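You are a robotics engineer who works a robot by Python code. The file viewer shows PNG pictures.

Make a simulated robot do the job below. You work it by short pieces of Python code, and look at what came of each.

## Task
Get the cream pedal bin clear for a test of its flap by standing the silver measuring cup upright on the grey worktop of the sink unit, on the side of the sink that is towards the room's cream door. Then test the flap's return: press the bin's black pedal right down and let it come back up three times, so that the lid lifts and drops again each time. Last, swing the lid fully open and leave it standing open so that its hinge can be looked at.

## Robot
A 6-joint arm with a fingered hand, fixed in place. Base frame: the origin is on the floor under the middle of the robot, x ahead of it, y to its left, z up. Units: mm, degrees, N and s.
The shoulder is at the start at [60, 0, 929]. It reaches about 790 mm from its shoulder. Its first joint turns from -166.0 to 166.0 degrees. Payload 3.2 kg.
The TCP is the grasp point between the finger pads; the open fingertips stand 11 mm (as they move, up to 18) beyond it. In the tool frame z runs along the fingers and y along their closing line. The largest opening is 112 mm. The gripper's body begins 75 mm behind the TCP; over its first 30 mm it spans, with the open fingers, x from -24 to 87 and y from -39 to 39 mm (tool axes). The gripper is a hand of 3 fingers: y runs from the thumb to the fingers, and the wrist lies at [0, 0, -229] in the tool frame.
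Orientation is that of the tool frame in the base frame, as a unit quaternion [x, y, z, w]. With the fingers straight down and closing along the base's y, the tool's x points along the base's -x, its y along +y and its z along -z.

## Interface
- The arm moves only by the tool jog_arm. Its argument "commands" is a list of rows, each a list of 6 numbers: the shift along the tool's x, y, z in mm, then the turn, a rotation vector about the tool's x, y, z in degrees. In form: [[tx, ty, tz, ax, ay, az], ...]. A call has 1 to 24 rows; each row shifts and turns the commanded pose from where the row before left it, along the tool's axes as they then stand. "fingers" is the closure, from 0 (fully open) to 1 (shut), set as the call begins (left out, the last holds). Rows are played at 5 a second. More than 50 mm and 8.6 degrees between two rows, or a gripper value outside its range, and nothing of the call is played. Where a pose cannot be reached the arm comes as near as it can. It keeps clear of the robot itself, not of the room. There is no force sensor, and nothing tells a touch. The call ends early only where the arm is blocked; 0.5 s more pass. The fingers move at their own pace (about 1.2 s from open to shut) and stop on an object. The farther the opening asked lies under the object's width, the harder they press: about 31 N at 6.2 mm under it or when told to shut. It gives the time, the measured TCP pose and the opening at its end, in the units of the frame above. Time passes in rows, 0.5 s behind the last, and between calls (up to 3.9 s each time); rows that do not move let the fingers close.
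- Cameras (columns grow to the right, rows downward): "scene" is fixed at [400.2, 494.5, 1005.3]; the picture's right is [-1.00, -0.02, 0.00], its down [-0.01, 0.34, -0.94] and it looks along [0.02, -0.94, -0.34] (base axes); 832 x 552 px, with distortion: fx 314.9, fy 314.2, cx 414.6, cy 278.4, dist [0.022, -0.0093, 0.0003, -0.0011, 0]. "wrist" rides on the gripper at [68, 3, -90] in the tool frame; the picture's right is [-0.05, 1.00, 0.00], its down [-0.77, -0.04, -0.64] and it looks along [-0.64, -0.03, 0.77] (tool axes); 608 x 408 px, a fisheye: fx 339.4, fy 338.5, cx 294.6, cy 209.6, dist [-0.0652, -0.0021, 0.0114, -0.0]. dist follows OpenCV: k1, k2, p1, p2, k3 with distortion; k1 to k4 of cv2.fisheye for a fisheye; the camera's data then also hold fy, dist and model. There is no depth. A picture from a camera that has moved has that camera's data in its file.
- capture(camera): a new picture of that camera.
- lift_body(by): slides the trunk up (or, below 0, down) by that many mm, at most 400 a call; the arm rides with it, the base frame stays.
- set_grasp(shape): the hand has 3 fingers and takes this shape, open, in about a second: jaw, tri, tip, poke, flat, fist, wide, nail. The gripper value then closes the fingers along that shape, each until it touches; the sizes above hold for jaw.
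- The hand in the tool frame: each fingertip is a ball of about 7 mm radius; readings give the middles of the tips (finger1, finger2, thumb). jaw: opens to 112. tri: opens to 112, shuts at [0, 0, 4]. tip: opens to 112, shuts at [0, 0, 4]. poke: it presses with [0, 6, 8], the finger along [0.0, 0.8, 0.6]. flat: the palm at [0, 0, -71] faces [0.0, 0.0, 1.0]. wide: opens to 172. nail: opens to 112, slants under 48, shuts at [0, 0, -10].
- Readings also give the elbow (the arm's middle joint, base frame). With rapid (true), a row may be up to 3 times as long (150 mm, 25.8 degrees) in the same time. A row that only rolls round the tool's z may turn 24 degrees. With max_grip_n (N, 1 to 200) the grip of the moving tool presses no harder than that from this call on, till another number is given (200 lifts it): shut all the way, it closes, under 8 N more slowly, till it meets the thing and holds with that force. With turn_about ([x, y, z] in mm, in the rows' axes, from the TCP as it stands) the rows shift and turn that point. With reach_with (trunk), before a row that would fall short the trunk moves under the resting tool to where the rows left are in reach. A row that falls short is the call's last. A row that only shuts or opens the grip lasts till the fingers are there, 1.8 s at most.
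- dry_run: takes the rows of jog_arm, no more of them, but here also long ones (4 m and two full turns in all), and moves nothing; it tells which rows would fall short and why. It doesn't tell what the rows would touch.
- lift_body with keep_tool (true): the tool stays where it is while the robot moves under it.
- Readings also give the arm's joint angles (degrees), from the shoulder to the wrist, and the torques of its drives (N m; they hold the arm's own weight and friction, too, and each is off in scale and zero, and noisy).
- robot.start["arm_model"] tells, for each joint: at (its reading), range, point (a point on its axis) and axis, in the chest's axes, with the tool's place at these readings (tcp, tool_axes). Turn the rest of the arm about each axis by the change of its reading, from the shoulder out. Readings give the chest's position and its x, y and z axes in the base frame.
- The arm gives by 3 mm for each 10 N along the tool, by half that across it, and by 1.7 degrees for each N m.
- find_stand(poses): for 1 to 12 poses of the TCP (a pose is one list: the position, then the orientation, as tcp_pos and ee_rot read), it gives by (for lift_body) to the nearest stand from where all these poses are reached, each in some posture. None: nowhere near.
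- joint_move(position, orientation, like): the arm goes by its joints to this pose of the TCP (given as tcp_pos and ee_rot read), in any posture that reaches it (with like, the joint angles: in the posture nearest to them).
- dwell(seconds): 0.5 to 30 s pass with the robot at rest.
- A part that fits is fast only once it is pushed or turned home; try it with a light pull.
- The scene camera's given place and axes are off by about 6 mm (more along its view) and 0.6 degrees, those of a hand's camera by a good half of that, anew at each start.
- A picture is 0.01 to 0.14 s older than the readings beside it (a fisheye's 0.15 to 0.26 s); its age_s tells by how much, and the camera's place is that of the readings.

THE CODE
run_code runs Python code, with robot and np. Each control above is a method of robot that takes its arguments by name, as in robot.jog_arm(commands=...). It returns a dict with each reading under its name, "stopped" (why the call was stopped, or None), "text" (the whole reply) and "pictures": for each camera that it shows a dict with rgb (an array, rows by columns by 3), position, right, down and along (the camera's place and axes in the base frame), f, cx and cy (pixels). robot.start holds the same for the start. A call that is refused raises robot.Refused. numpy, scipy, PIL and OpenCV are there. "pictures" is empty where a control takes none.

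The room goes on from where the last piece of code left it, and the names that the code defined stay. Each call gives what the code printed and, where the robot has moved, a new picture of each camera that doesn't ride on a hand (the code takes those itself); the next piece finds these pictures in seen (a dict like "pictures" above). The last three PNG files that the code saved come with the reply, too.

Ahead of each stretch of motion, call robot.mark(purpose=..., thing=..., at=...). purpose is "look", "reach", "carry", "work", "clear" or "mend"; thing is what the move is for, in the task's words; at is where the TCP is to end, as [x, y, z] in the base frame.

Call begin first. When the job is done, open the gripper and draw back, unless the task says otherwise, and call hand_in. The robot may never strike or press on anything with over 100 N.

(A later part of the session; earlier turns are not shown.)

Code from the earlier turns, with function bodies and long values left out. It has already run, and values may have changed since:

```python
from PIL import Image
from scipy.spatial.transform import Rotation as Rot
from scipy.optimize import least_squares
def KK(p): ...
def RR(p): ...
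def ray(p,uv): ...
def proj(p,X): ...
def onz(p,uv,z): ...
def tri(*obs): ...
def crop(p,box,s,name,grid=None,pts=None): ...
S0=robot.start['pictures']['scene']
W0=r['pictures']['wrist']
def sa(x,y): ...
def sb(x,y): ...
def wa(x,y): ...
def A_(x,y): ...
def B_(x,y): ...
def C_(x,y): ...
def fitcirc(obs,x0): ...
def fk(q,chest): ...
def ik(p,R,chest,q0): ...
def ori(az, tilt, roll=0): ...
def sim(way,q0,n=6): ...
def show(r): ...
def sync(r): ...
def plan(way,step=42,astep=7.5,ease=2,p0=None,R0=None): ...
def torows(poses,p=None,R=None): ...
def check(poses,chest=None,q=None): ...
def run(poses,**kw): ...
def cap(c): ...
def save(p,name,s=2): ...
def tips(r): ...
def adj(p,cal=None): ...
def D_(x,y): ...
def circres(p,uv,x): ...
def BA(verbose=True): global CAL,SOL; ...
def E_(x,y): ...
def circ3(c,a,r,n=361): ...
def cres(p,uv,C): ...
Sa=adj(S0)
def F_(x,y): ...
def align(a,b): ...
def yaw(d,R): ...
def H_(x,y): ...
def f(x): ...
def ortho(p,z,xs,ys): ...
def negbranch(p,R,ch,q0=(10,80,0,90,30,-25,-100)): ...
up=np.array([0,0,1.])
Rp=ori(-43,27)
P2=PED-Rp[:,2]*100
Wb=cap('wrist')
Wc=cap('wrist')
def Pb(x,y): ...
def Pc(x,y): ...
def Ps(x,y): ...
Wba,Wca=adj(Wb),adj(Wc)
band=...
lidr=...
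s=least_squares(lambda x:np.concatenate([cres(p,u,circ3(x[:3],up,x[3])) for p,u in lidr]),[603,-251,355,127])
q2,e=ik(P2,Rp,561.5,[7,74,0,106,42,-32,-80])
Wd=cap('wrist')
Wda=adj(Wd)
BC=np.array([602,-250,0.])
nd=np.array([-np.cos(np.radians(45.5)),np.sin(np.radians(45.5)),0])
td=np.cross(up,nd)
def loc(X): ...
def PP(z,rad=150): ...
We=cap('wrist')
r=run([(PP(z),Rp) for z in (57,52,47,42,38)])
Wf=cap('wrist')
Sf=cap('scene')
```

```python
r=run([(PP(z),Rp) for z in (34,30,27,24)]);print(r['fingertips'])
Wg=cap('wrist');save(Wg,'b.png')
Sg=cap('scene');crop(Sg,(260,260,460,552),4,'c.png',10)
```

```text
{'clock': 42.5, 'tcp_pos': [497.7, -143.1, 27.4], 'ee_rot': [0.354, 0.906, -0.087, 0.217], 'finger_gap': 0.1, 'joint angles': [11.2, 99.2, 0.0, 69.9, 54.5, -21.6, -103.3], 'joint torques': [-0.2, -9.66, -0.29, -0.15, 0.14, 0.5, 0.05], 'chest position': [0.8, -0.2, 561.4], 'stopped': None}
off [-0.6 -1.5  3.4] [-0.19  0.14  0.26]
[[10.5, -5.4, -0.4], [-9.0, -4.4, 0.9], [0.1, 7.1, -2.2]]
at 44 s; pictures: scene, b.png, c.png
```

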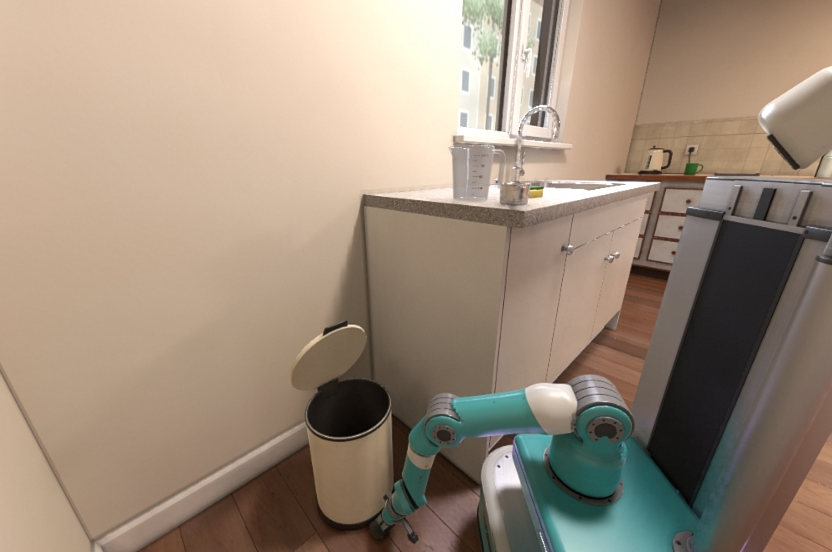

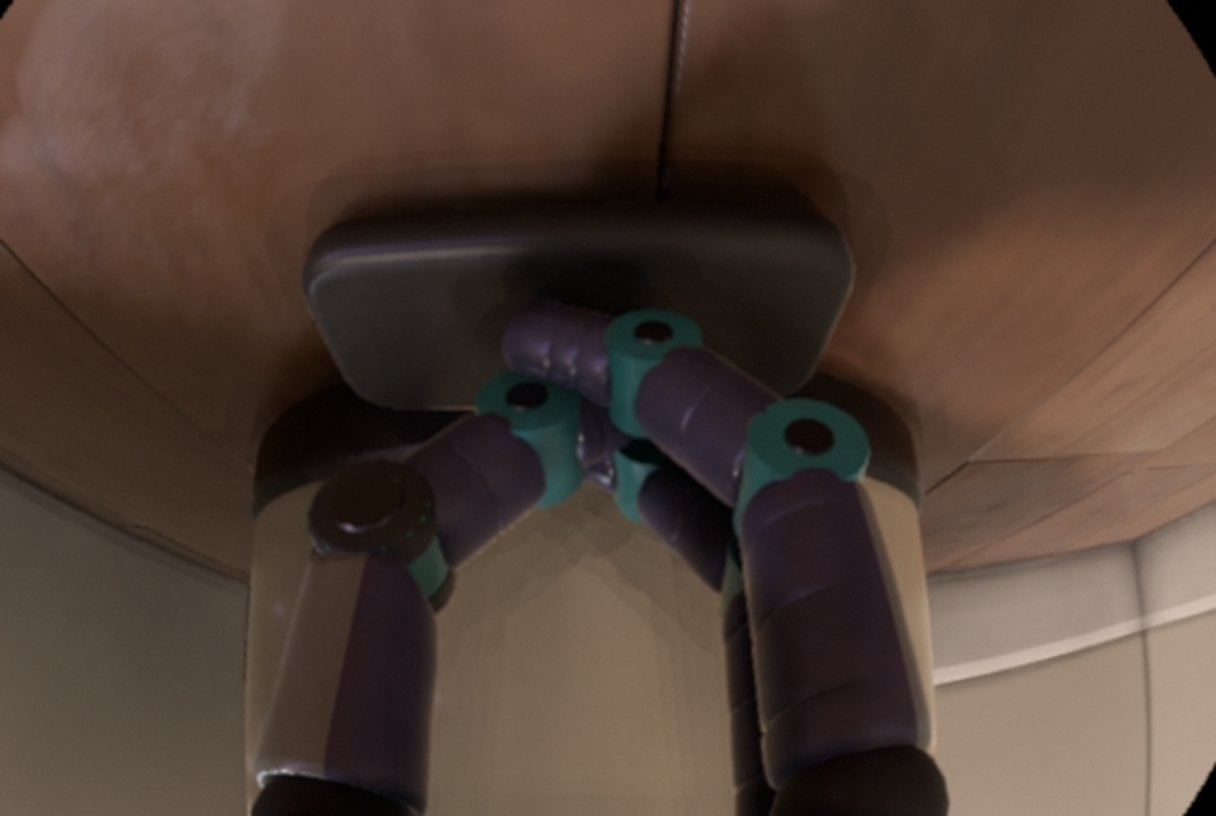

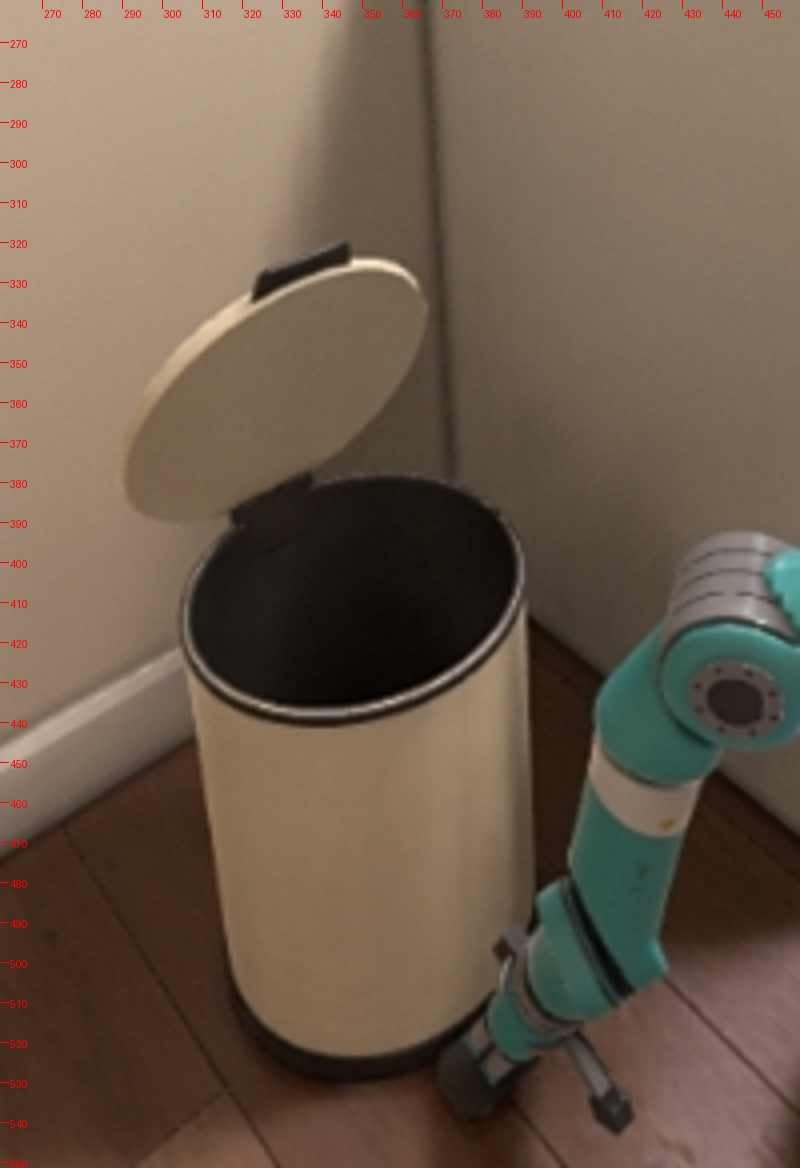

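```python
r=run([(PP(z),Rp) for z in (21,18.5,16)]);print(r['fingertips'])
Wh=cap('wrist');save(Wh,'b.png')
Sh=cap('scene');crop(Sh,(260,260,460,552),4,'c.png',10)
```

```text
{'clock': 46.8, 'tcp_pos': [500.0, -142.9, 22.8], 'ee_rot': [0.355, 0.905, -0.087, 0.218], 'finger_gap': 0.1, 'joint angles': [11.0, 100.2, 0.0, 68.1, 56.6, -21.1, -105.5], 'joint torques': [0.59, -0.52, -0.3, 2.79, 0.66, 1.51, 0.05], 'chest position': [-0.2, 0.7, 561.2], 'stopped': None}
off [ 1.7 -1.3  6.8] [-0.21 -0.    0.13]
[[10.6, -6.5, -2.7], [-9.0, -4.4, 0.9], [0.1, 7.1, -2.2]]
at 48 s; pictures: scene, b.png, c.png
```

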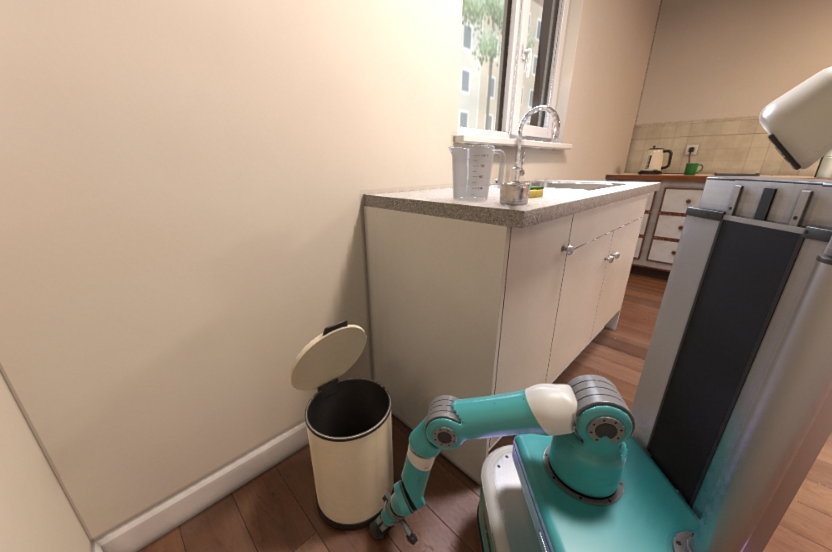

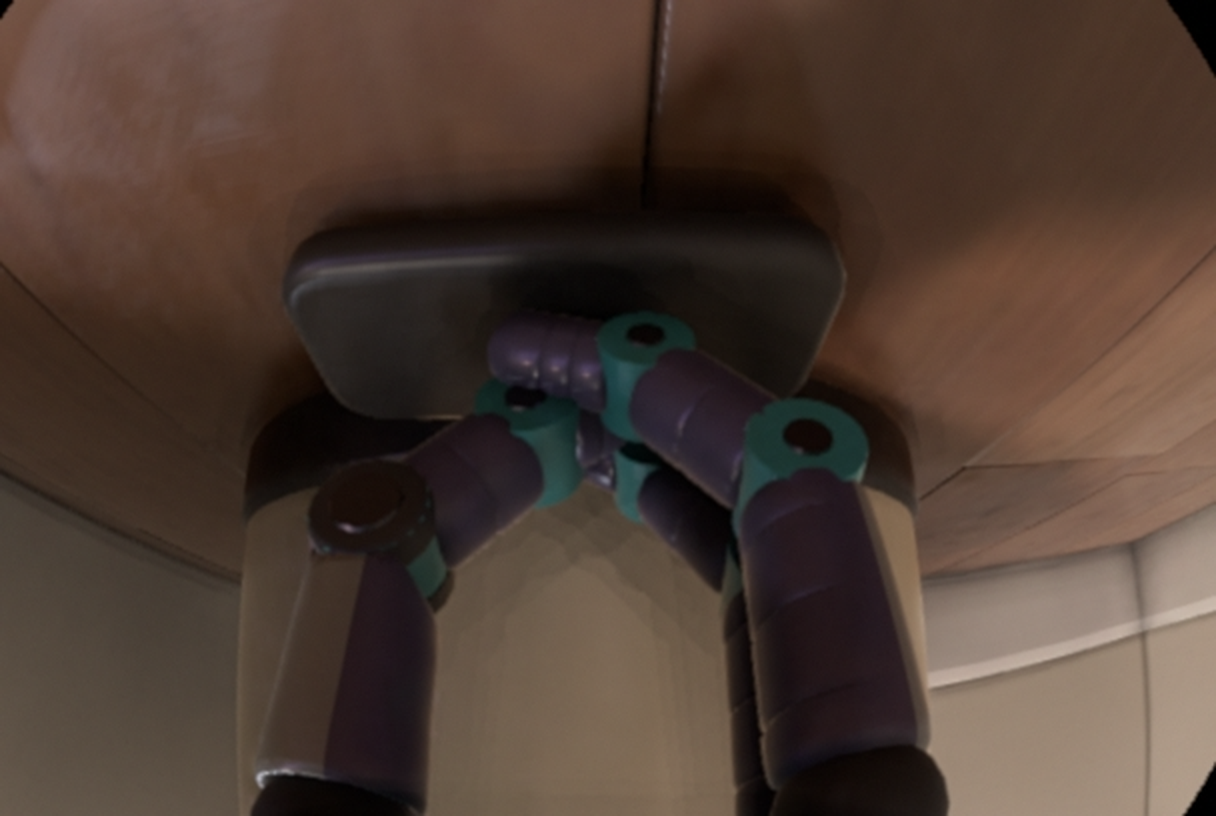

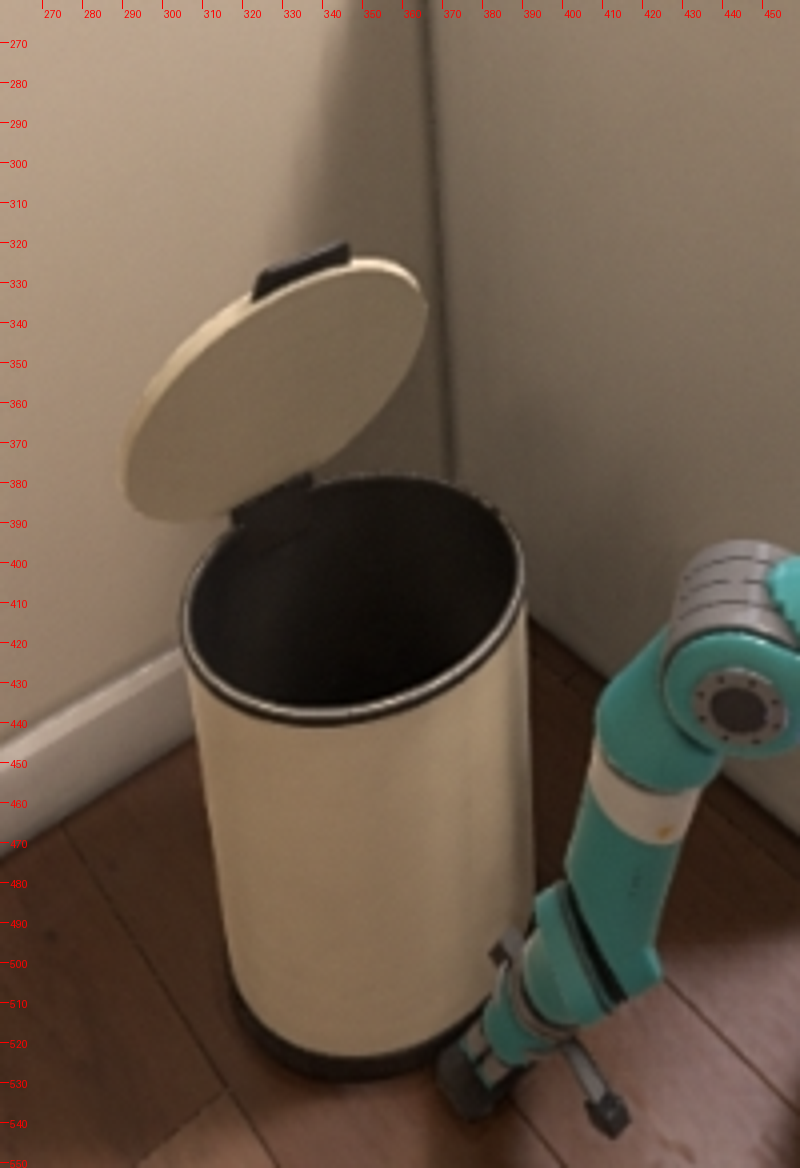

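```python
UPZ=(21,28,36,44,52,59,64,66)
robot.mark(purpose='work',thing="bin's black pedal",at=np.round(PP(66)).tolist())
r=run([(PP(z),Rp) for z in UPZ]);print(r['fingertips'])
Wi=cap('wrist');save(Wi,'b.png')
Si=cap('scene');crop(Si,(260,260,460,552),4,'c.png',10)
```

```text
{'clock': 50.6, 'tcp_pos': [496.9, -142.9, 66.1], 'ee_rot': [0.357, 0.905, -0.087, 0.216], 'finger_gap': 0.1, 'joint angles': [11.3, 90.9, 0.0, 80.3, 50.2, -23.2, -98.0], 'joint torques': [-0.53, -15.84, -0.19, -2.18, -0.04, -0.27, 0.01], 'chest position': [-0.4, 0.2, 561.6], 'stopped': None}
off [-1.4 -1.3  0.1] [-0.08  0.18 -0.1 ]
[[10.6, -3.9, 1.1], [-9.0, -4.4, 0.9], [0.1, 7.1, -2.2]]
at 52 s; pictures: scene, b.png, c.png
```

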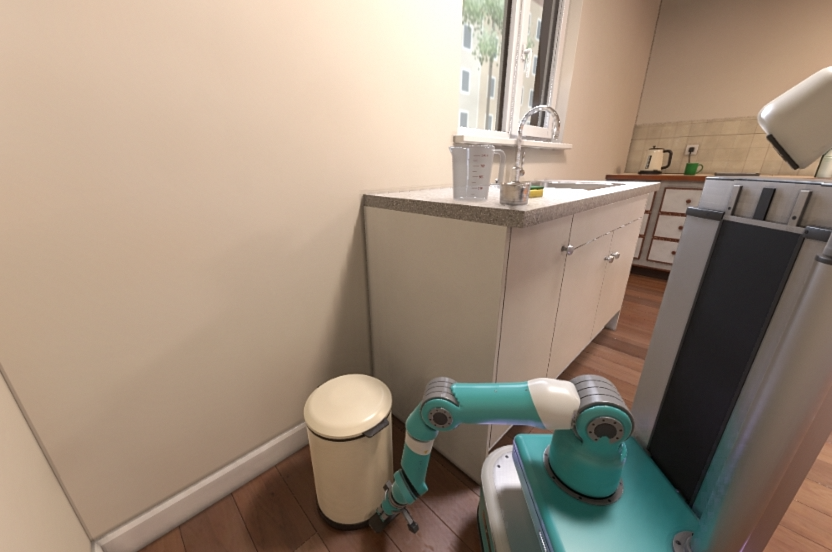

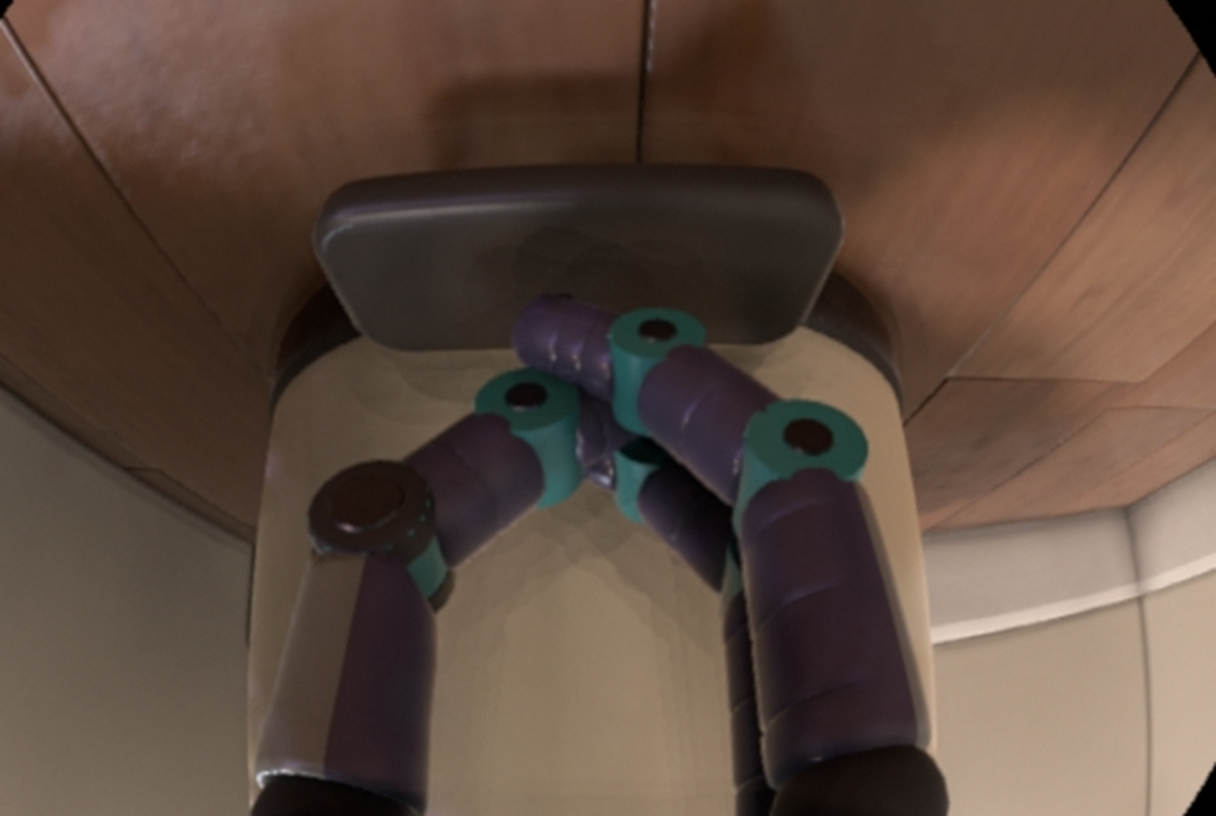

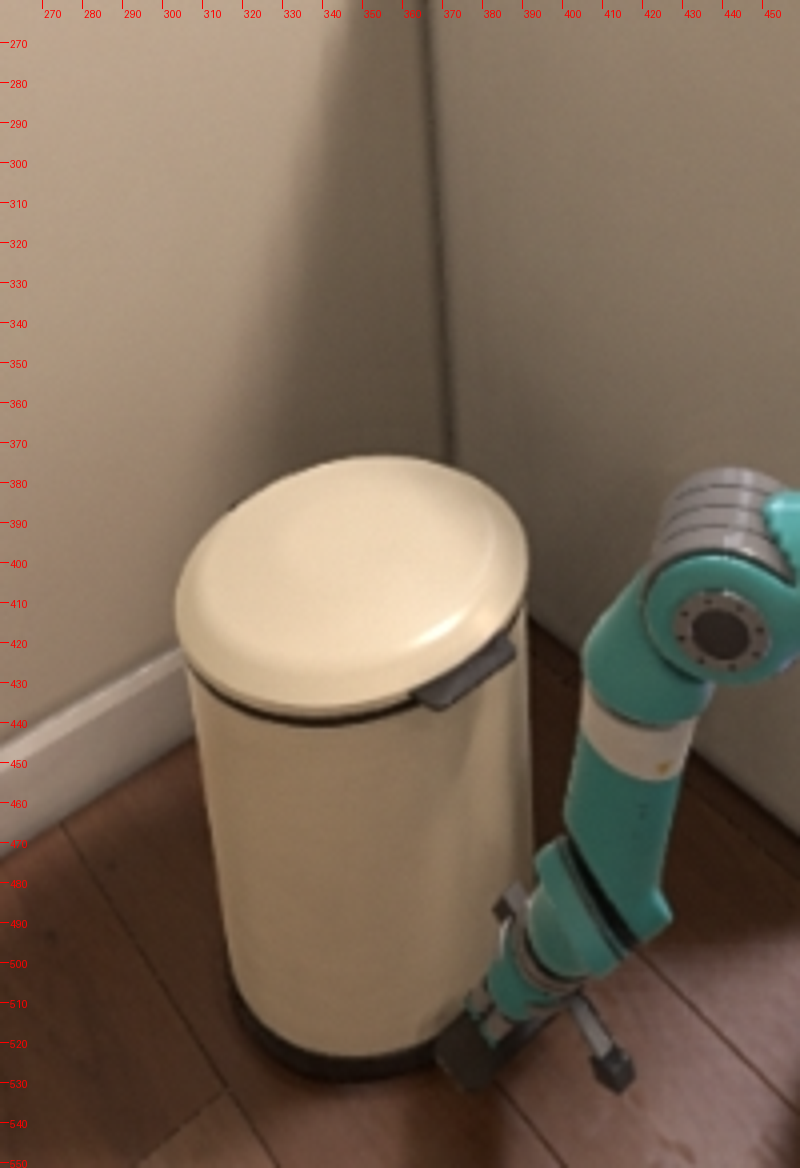

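```python
DNZ=(61,55,49,43,37,31,26,22,19.5)
UPZ=(23,29,36,44,52,59,64,66)
def strip(ps,name):
    im=Image.new('RGB',(600*len(ps),876))
    for i,p in enumerate(ps): im.paste(Image.fromarray(p['rgb']).crop((260,260,460,552)).resize((600,876),Image.BICUBIC),(600*i,0))
    im.save(name)
robot.mark(purpose='work',thing="bin's black pedal",at=np.round(PP(20)).tolist())
r=run([(PP(z),Rp) for z in DNZ]);Sj=cap('scene')
robot.mark(purpose='work',thing="bin's black pedal",at=np.round(PP(66)).tolist())
r=run([(PP(z),Rp) for z in UPZ]);Sk=cap('scene')
strip([Sj,Sk],'a.png')
```

```text
{'clock': 54.3, 'tcp_pos': [499.7, -143.4, 25.4], 'ee_rot': [0.356, 0.905, -0.087, 0.217], 'finger_gap': 0.1, 'joint angles': [11.0, 99.7, 0.0, 68.9, 55.7, -21.2, -104.6], 'joint torques': [0.32, -4.94, -0.27, 0.91, 0.38, 0.91, 0.04], 'chest position': [-0.8, 0.6, 561.2], 'stopped': None}
off [ 1.4 -1.8  5.9] [-0.15  0.09  0.01]
{'clock': 57.0, 'tcp_pos': [497.3, -141.8, 65.7], 'ee_rot': [0.356, 0.905, -0.086, 0.217], 'finger_gap': 0.1, 'joint angles': [11.2, 91.0, 0.0, 80.3, 50.2, -23.2, -97.9], 'joint torques': [-0.34, -15.72, -0.28, -2.09, 0.08, -0.17, -0.05], 'chest position': [-0.7, -0.2, 561.6], 'stopped': None}
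off [-1.  -0.2 -0.3] [-0.04  0.05  0.04]
at 58 s; pictures: scene, a.png
```

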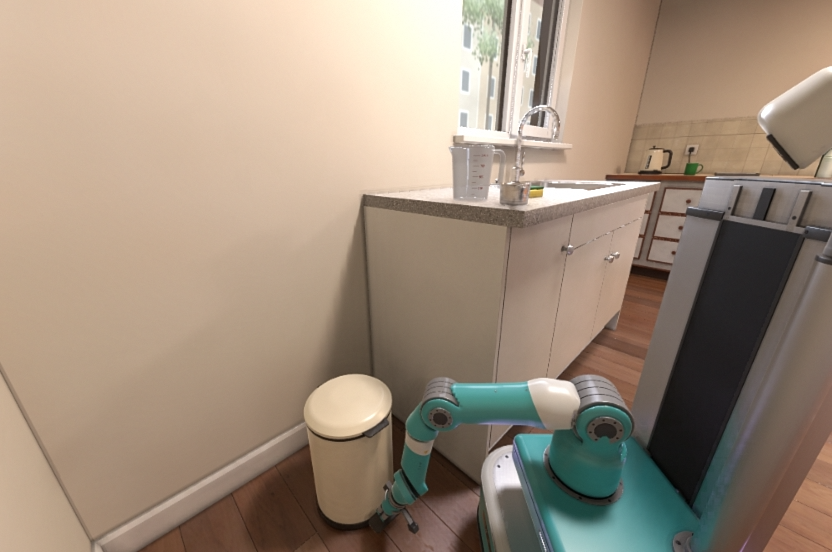

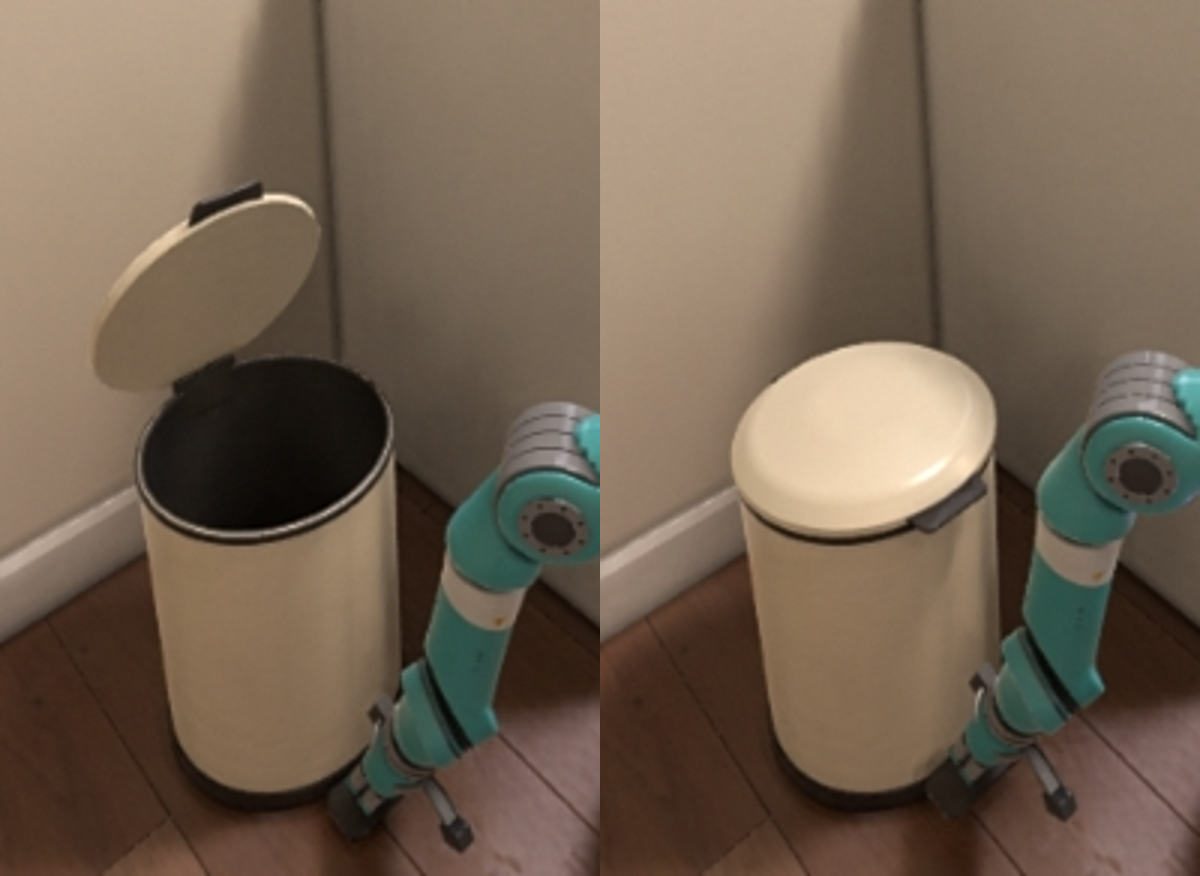

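```python
robot.mark(purpose='work',thing="bin's black pedal",at=np.round(PP(20)).tolist())
r=run([(PP(z),Rp) for z in DNZ]);Sl=cap('scene')
robot.mark(purpose='work',thing="bin's black pedal",at=np.round(PP(66)).tolist())
r=run([(PP(z),Rp) for z in UPZ]);Sm=cap('scene')
strip([Sl,Sm],'a.png')
crop(Sh,(280,310,400,420),10,'b.png',10)
crop(Sf,(290,350,400,420),10,'c.png',10)
```

```text
{'clock': 60.1, 'tcp_pos': [498.9, -142.2, 25.2], 'ee_rot': [0.356, 0.904, -0.087, 0.218], 'finger_gap': 0.1, 'joint angles': [11.1, 99.7, 0.0, 68.9, 55.7, -21.2, -104.5], 'joint torques': [0.51, -4.71, -0.29, 1.06, 0.39, 1.0, 0.04], 'chest position': [-1.2, 0.0, 561.6], 'stopped': None}
off [ 0.6 -0.6  5.7] [-0.2  -0.04 -0.02]
{'clock': 62.8, 'tcp_pos': [497.4, -142.6, 65.9], 'ee_rot': [0.356, 0.905, -0.086, 0.217], 'finger_gap': 0.1, 'joint angles': [11.2, 91.0, 0.0, 80.3, 50.3, -23.2, -98.0], 'joint torques': [-0.32, -15.67, -0.25, -2.22, 0.11, -0.17, -0.06], 'chest position': [-0.7, -0.2, 561.6], 'stopped': None}
off [-0.9 -1.  -0.1] [-0.04  0.05  0.04]
at 63 s; pictures: scene, a.png, b.png, c.png
```

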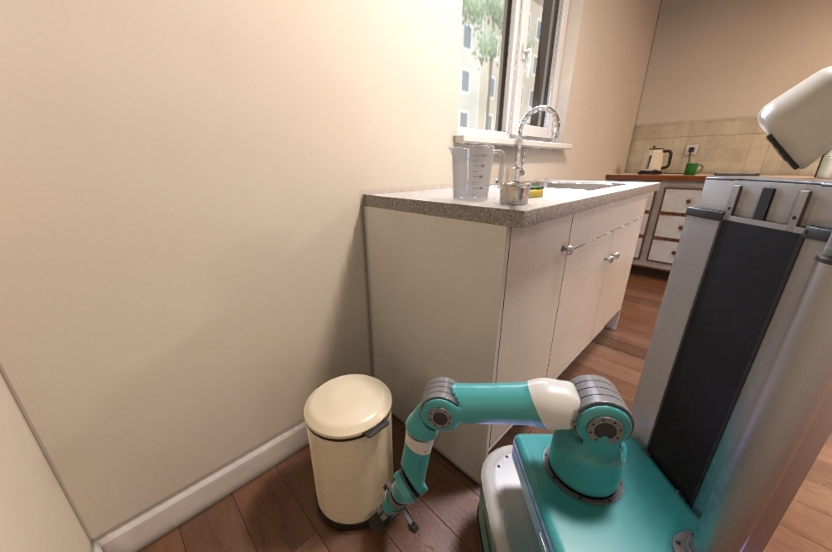

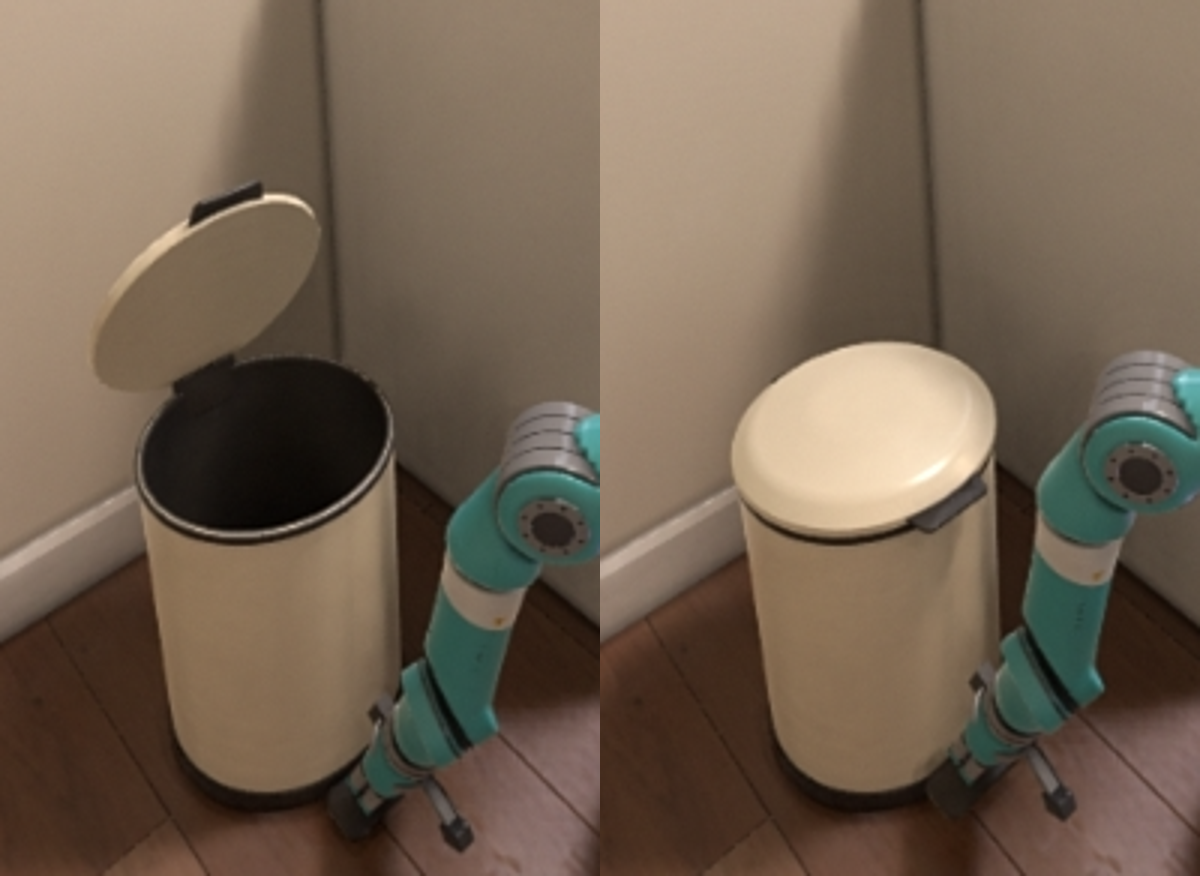

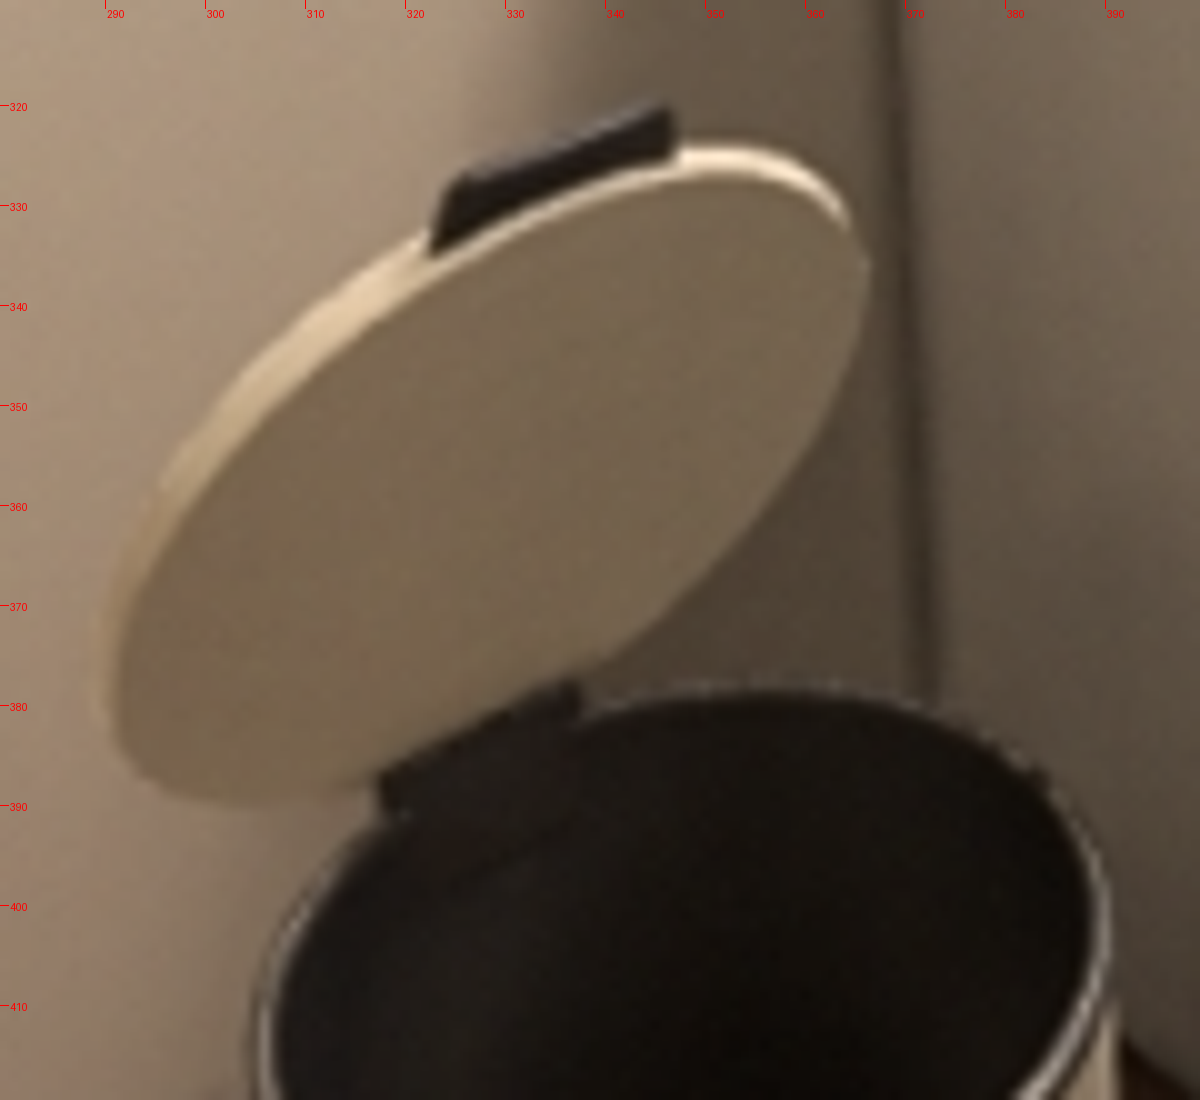

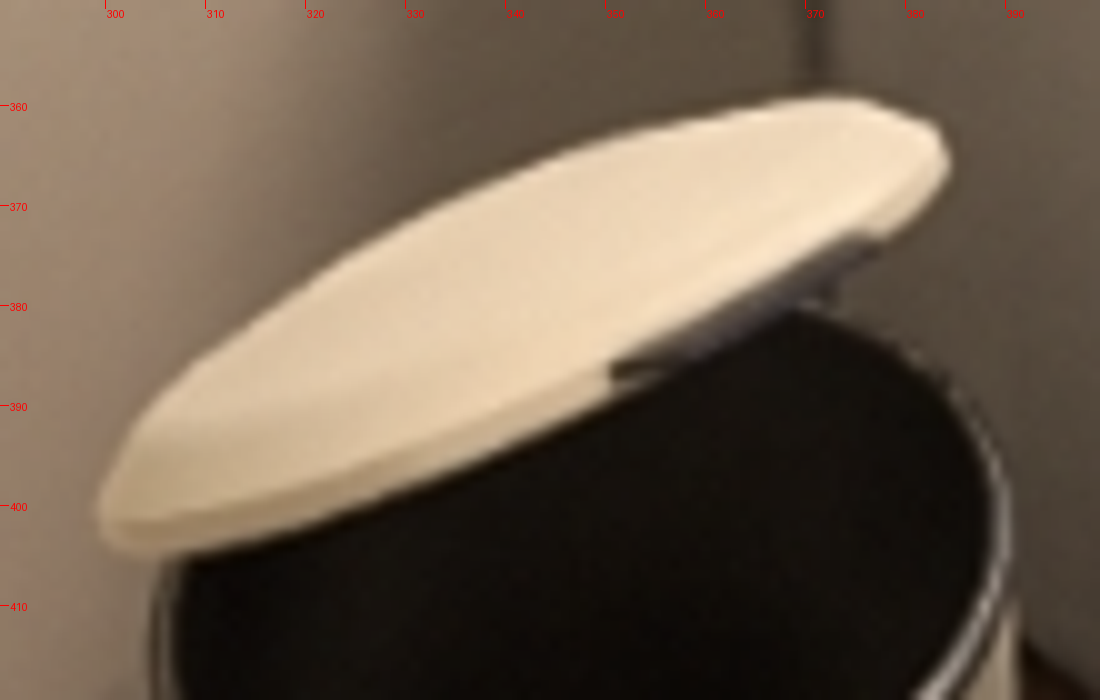

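```python
def Q_(x,y): return (280+x/10-.5,310+y/10-.5)
und=[Q_(*q) for q in [(115,700),(150,560),(250,410),(420,280),(600,195),(730,172),(820,200),(868,270),(830,420),(730,555),(600,665),(330,795),(220,803),(140,770)]]
def lidpt(P,ph,H):
    # P: (radial, tangential, z) on the shut lid
    P=np.atleast_2d(np.array(P,float));c,s=np.cos(np.radians(ph)),np.sin(np.radians(ph));a=P[:,0]-H[0];b=P[:,2]-H[1]
    return BC+np.outer(H[0]+a*c-b*s,nd)+np.outer(P[:,1],td)+np.outer(H[1]+a*s+b*c,up)
th=np.linspace(0,2*np.pi,361);UC=np.c_[124*np.cos(th),124*np.sin(th),np.full(361,347.)]
TABC=np.array([[144,35,354],[144,-33,354],[118,37,351],[118,-37,351]],float)
def f(x):
    return np.r_[cres(S0,und,lidpt(UC,x[2],x[:2])),(proj(Sa,lidpt(TABC,x[2],x[:2]))-np.array([Q_(668,100),Q_(455,178),Q_(680,158),Q_(428,258)])).ravel()*.7]
s=least_squares(f,[-128,350,65]);print(s.x,np.round(s.fun,1));HG=s.x[:2]
for q in [(378,775),(578,680),(385,820),(582,720)]:
    o,d=ray(Sa,Q_(*q));print([loc(o+d*((rr-(o-BC)@nd)/(d@nd))) for rr in (-122,-130)])
def fingerpts(p,R): return p+(R@np.array([[10.3,-4.3,1.2],[-9,-4.4,.9],[0,7,-2.2]]).T).T
```

```text
[-127.24  347.71   68.17] [-0.9 -0.5  0.7  0.  -0.2 -0.2 -0.6  0.   0.1  0.2 -0.1 -0.2 -0.2 -0.2
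  0.5 -0.3 -0.1 -0.  -0.5  0.5  0.5 -0.1]
[array([-122.,  -34.,  359.]), array([-130. ,  -30.5,  352.5])]
[array([-122. ,   35.9,  357.3]), array([-130. ,   40.1,  350.7])]
[array([-122. ,  -33.5,  341.8]), array([-130. ,  -30. ,  335.1])]
[array([-122. ,   36. ,  341.6]), array([-130. ,   40.2,  334.9])]
at 63 s; pictures: none, as the robot has not moved
```

```python
F2=np.array([-9,-4.4,.9])
def arcpose(ph,rad=134.5,zz=344.5):
    R=ori(-43+9*min(ph,100)/100,85+2*min(ph,100)/100)
    return lidpt([rad,3,zz],ph,HG)[0]-R@F2,R
pT,RT=arcpose(0);under=pT-up*11
print(loc(pT),loc(under))
way=[(BC+nd*168+up*130,ori(-43,42)),(BC+nd*170+up*230,ori(-43,66)),(BC+nd*155+up*300,ori(-43,82)),(under,RT)]
ps_=plan(way,step=36,astep=7,ease=2);print(len(ps_));qq=check(ps_)
arc=[arcpose(ph) for ph in (0,2,5.5,11,17.5,24,31,38,45,52,59,66,72,77,81.5,85.5,89,92,94)]
check(arc,q=qq)
print(robot.dry_run(commands=torows(ps_))['text'])
print(robot.dry_run(commands=torows(ps_[1::3]+[ps_[-1]]+arc[::2]))['text'])
```

```text
[136.4  -1.3 335.6] [136.4  -1.3 324.6]
11
[ 495. -139.   76.] [ 10.  89.  84.  48. -28. -92.] 0.0 el [351. -52. 531.] wr [414. -63. 275.]
[ 490. -135.   95.] [  8.  87.  91.  46. -37. -83.] 0.0 el [354. -42. 545.] wr [397. -48. 285.]
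[ 485. -130.  124.] [  5.  84.  99.  49. -50. -74.] 0.0 el [356. -27. 560.] wr [376. -29. 298.]
[ 484. -130.  152.] [  3.  82. 105.  53. -61. -68.] 0.0 el [357. -15. 571.] wr [361. -15. 307.]
[ 483. -129.  180.] [  1.  80. 109.  59. -72. -63.] 0.0 el [357.  -3. 578.] wr [348.  -3. 314.]
[ 483. -129.  209.] [ -2.  79. 112.  65. -82. -58.] 0.0 el [357.   8. 582.] wr [337.   8. 320.]
[ 483. -129.  237.] [ -3.  79. 115.  71. -92. -53.] 0.0 el [356.  17. 586.] wr [328.  15. 324.]
[ 486. -132.  267.] [  -4.   78.  116.   77. -102.  -48.] 0.0 el [356.  20. 590.] wr [325.  18. 328.]
[ 493. -139.  297.] [  -3.   77.  116.   81. -110.  -44.] 0.0 el [355.  17. 594.] wr [327.  16. 332.]
[ 501. -147.  316.] [  -2.   75.  116.   81. -113.  -45.] 0.0 el [355.   9. 603.] wr [335.   8. 340.]
[ 507. -152.  325.] [  -1.   75.  116.   81. -113.  -46.] 0.0 el [354.   4. 608.] wr [341.   4. 345.]
[ 507. -152.  336.] [  -1.   72.  117.   80. -113.  -46.] 0.0 el [352.   4. 619.] wr [341.   4. 356.]
[ 507. -152.  345.] [  -1.   71.  119.   80. -112.  -47.] 0.0 el [350.   3. 628.] wr [340.   3. 365.]
[ 508. -152.  361.] [  -0.   67.  121.   79. -112.  -48.] 0.0 el [346.   2. 644.] wr [340.   2. 380.]
[ 510. -155.  386.] [   0.   62.  124.   77. -110.  -50.] 0.0 el [338.  -2. 668.] wr [341.  -2. 405.]
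[ 515. -160.  414.] [   2.   57.  127.   73. -107.  -54.] 0.0 el [326.  -8. 696.] wr [344.  -9. 433.]
[ 522. -167.  442.] [   4.   51.  128.   69. -102.  -59.] 0.0 el [311. -15. 721.] wr [350. -18. 460.]
[ 532. -177.  471.] [  6.  46. 128.  64. -96. -65.] 0.0 el [294. -24. 744.] wr [358. -30. 488.]
[ 545. -190.  497.] [  8.  41. 126.  59. -89. -71.] 0.0 el [278. -32. 761.] wr [369. -45. 514.]
[ 559. -205.  522.] [ 11.  38. 123.  54. -82. -76.] 0.0 el [266. -39. 773.] wr [382. -61. 538.]
[ 576. -222.  543.] [ 13.  36. 118.  49. -74. -81.] 0.0 el [257. -47. 780.] wr [397. -80. 559.]
[ 594. -240.  561.] [ 16.  36. 112.  44. -67. -85.] 0.0 el [254. -55. 781.] wr [ 414. -101.  577.]
[ 614. -260.  577.] [ 18.  37. 105.  40. -60. -89.] 0.0 el [255. -64. 777.] wr [ 432. -123.  591.]
[ 632. -279.  587.] [ 20.  39.  99.  37. -54. -91.] 0.0 el [259. -73. 771.] wr [ 448. -143.  601.]
[ 647. -294.  593.] [ 22.  41.  92.  35. -49. -93.] 0.0 el [265. -81. 762.] wr [ 462. -160.  607.]
[ 661. -309.  597.] [ 23.  44.  86.  32. -45. -94.] 0.0 el [271. -89. 752.] wr [ 476. -175.  611.]
[ 674. -322.  599.] [ 24.  46.  80.  31. -41. -96.] 0.0 el [277. -96. 741.] wr [ 487. -190.  613.]
[ 685. -333.  600.] [ 25.  49.  74.  29. -37. -97.] 0.0 el [ 283. -103.  730.] wr [ 498. -202.  613.]
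[ 695. -343.  600.] [ 25.  52.  69.  28. -34. -98.] 0.0 el [ 289. -109.  718.] wr [ 507. -213.  613.]
[ 701. -349.  600.] [ 26.  54.  65.  27. -31. -99.] 0.0 el [ 292. -113.  710.] wr [ 513. -220.  613.]
every row is in reach
fingertips at the last pose, as now bent (base frame): [[504.0, -156.0, 314.0], [506.0, -157.0, 334.0], [510.0, -147.0, 324.0]]
every row is in reach
fingertips at the last pose, as now bent (base frame): [[699.0, -355.0, 589.0], [700.0, -355.0, 609.0], [704.0, -344.0, 599.0]]
at 66 s; pictures: scene
```

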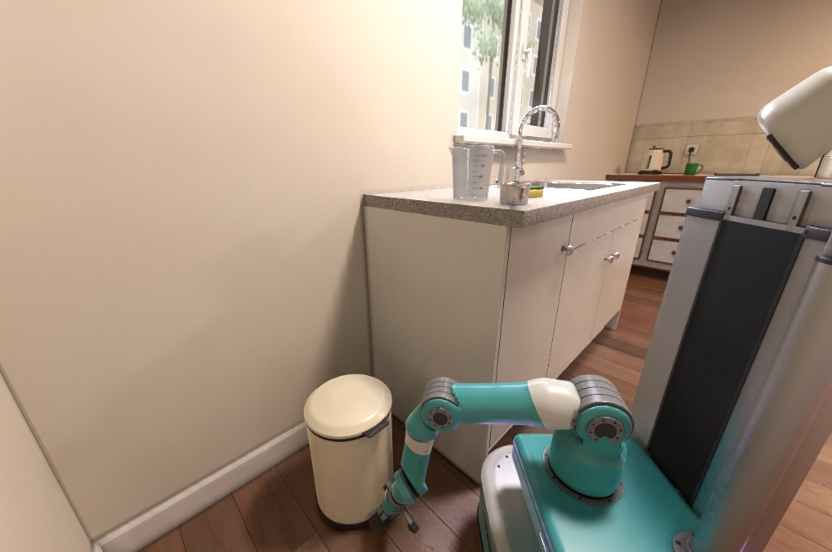

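```python
robot.mark(purpose='reach',thing="bin's lid",at=np.round(under).tolist())
r=run(ps_);print([loc(x) for x in tips(r)])
Wn=cap('wrist')
edge=np.array([[144.5,t,z] for t in np.linspace(-33,35,8) for z in (351.5,356)])
crop(adj(Wn),(0,0,608,408),2,'a.png',None,lidpt(edge,0,HG))
Sn=cap('scene');crop(Sn,(340,390,460,480),9,'b.png',10)
```

```text
{'clock': 69.0, 'tcp_pos': [508.5, -152.2, 325.1], 'ee_rot': [0.27, 0.687, -0.247, 0.628], 'finger_gap': 0.1, 'joint angles': [-0.3, 74.5, 0.0, 115.9, 80.0, -113.0, -45.8], 'joint torques': [-0.78, -14.03, -0.18, -0.92, 0.19, -0.44, 0.03], 'chest position': [-0.7, -0.2, 561.6], 'stopped': None}
off [ 1.1 -0.4  0.5] [0.08 0.11 0.08]
[array([135. ,   1.6, 315.4]), array([133.4,   2.5, 334. ]), array([137.8,  -8.9, 325.2])]
at 70 s; pictures: scene, a.png, b.png
```

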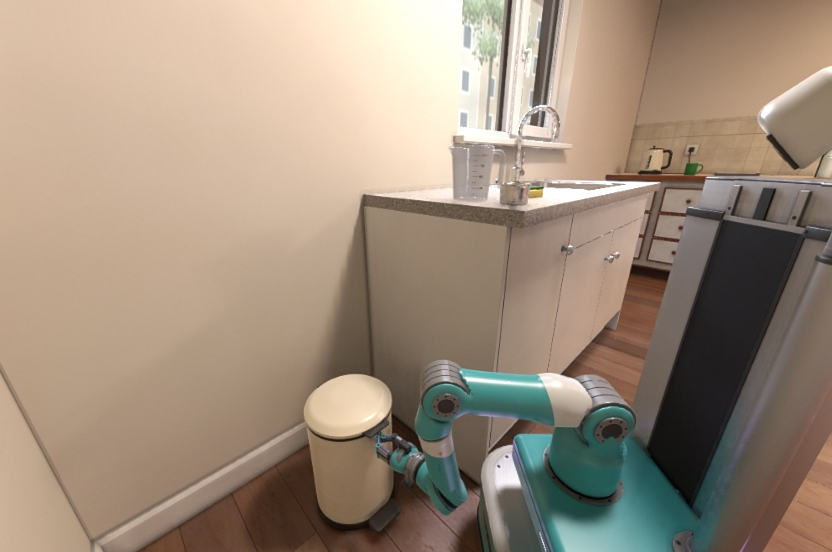

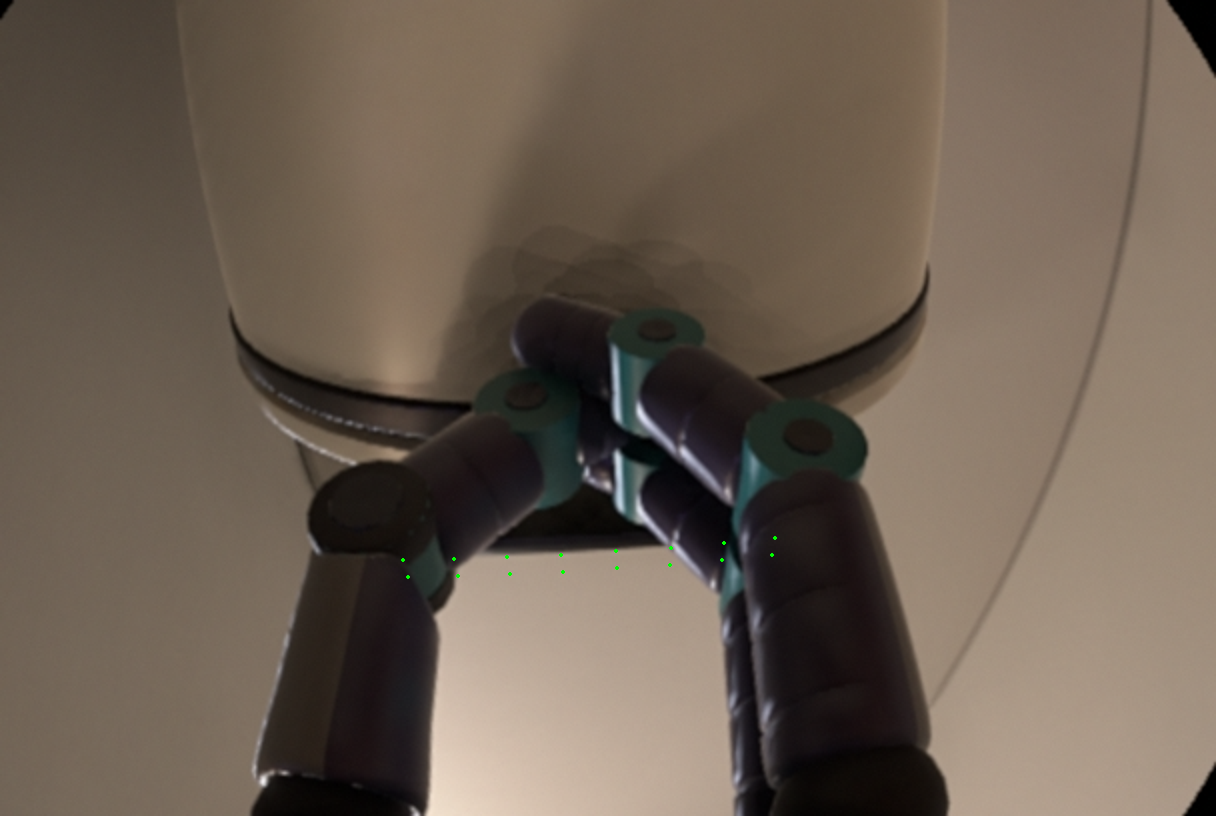

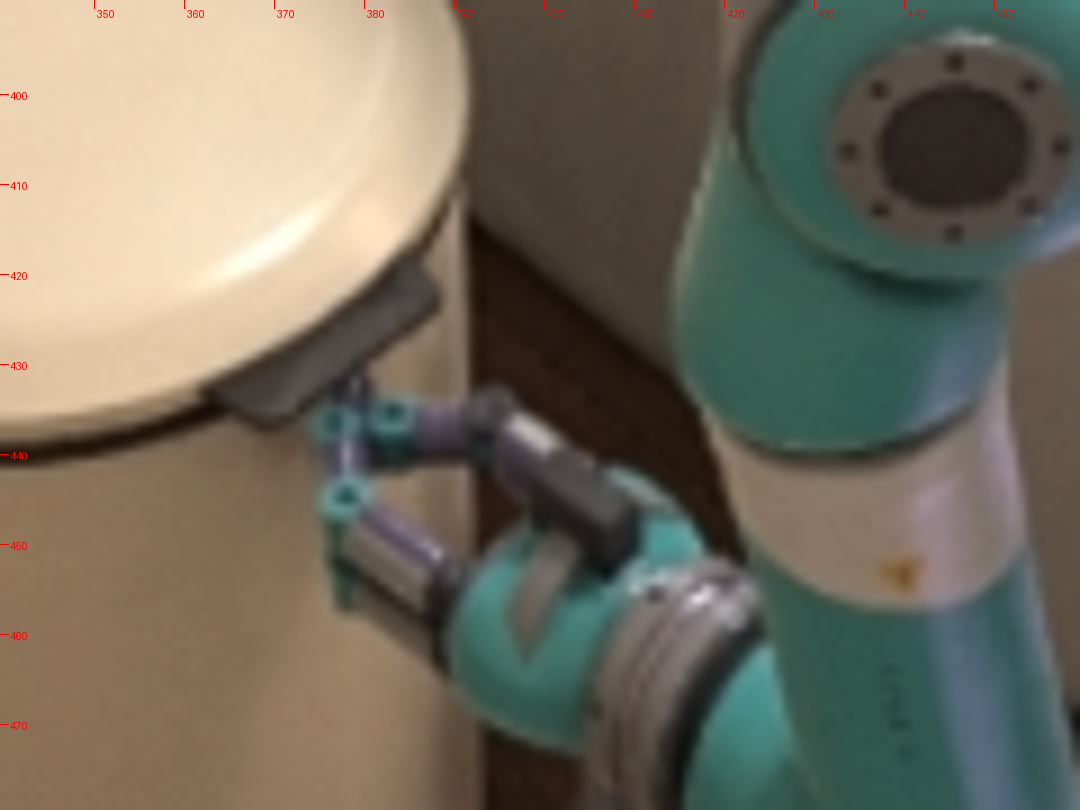

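```python
PH=(0,2,5.5,11,17.5,24,31,38,45,52,59,66,72,77,81.5,85.5,89,92,94)
arc=[arcpose(ph,rad=np.interp(ph,[5,17],[134.5,132.5])) for ph in PH]
robot.mark(purpose='work',thing="bin's lid",at=np.round(arc[-1][0]).tolist())
r=run(arc);print([loc(x) for x in tips(r)])
Wo=cap('wrist');save(Wo,'a.png')
So=cap('scene');crop(So,(260,280,420,450),6,'b.png',10)
```

```text
{'clock': 74.8, 'tcp_pos': [700.6, -348.2, 596.3], 'ee_rot': [0.218, 0.696, -0.207, 0.652], 'finger_gap': 0.1, 'joint angles': [25.8, 53.8, 0.0, 65.6, 28.4, -31.5, -99.9], 'joint torques': [0.56, -17.25, -0.21, -6.05, -0.01, -0.66, -0.02], 'chest position': [-0.9, -0.1, 561.6], 'stopped': None}
off [-0.3  0.9 -1.8] [ 0.13  0.58 -0.45]
[array([-139.7,    3.3,  585.9]), array([-141.4,    2.5,  605.2]), array([-135.7,   -8.1,  596.3])]
at 76 s; pictures: scene, a.png, b.png
```

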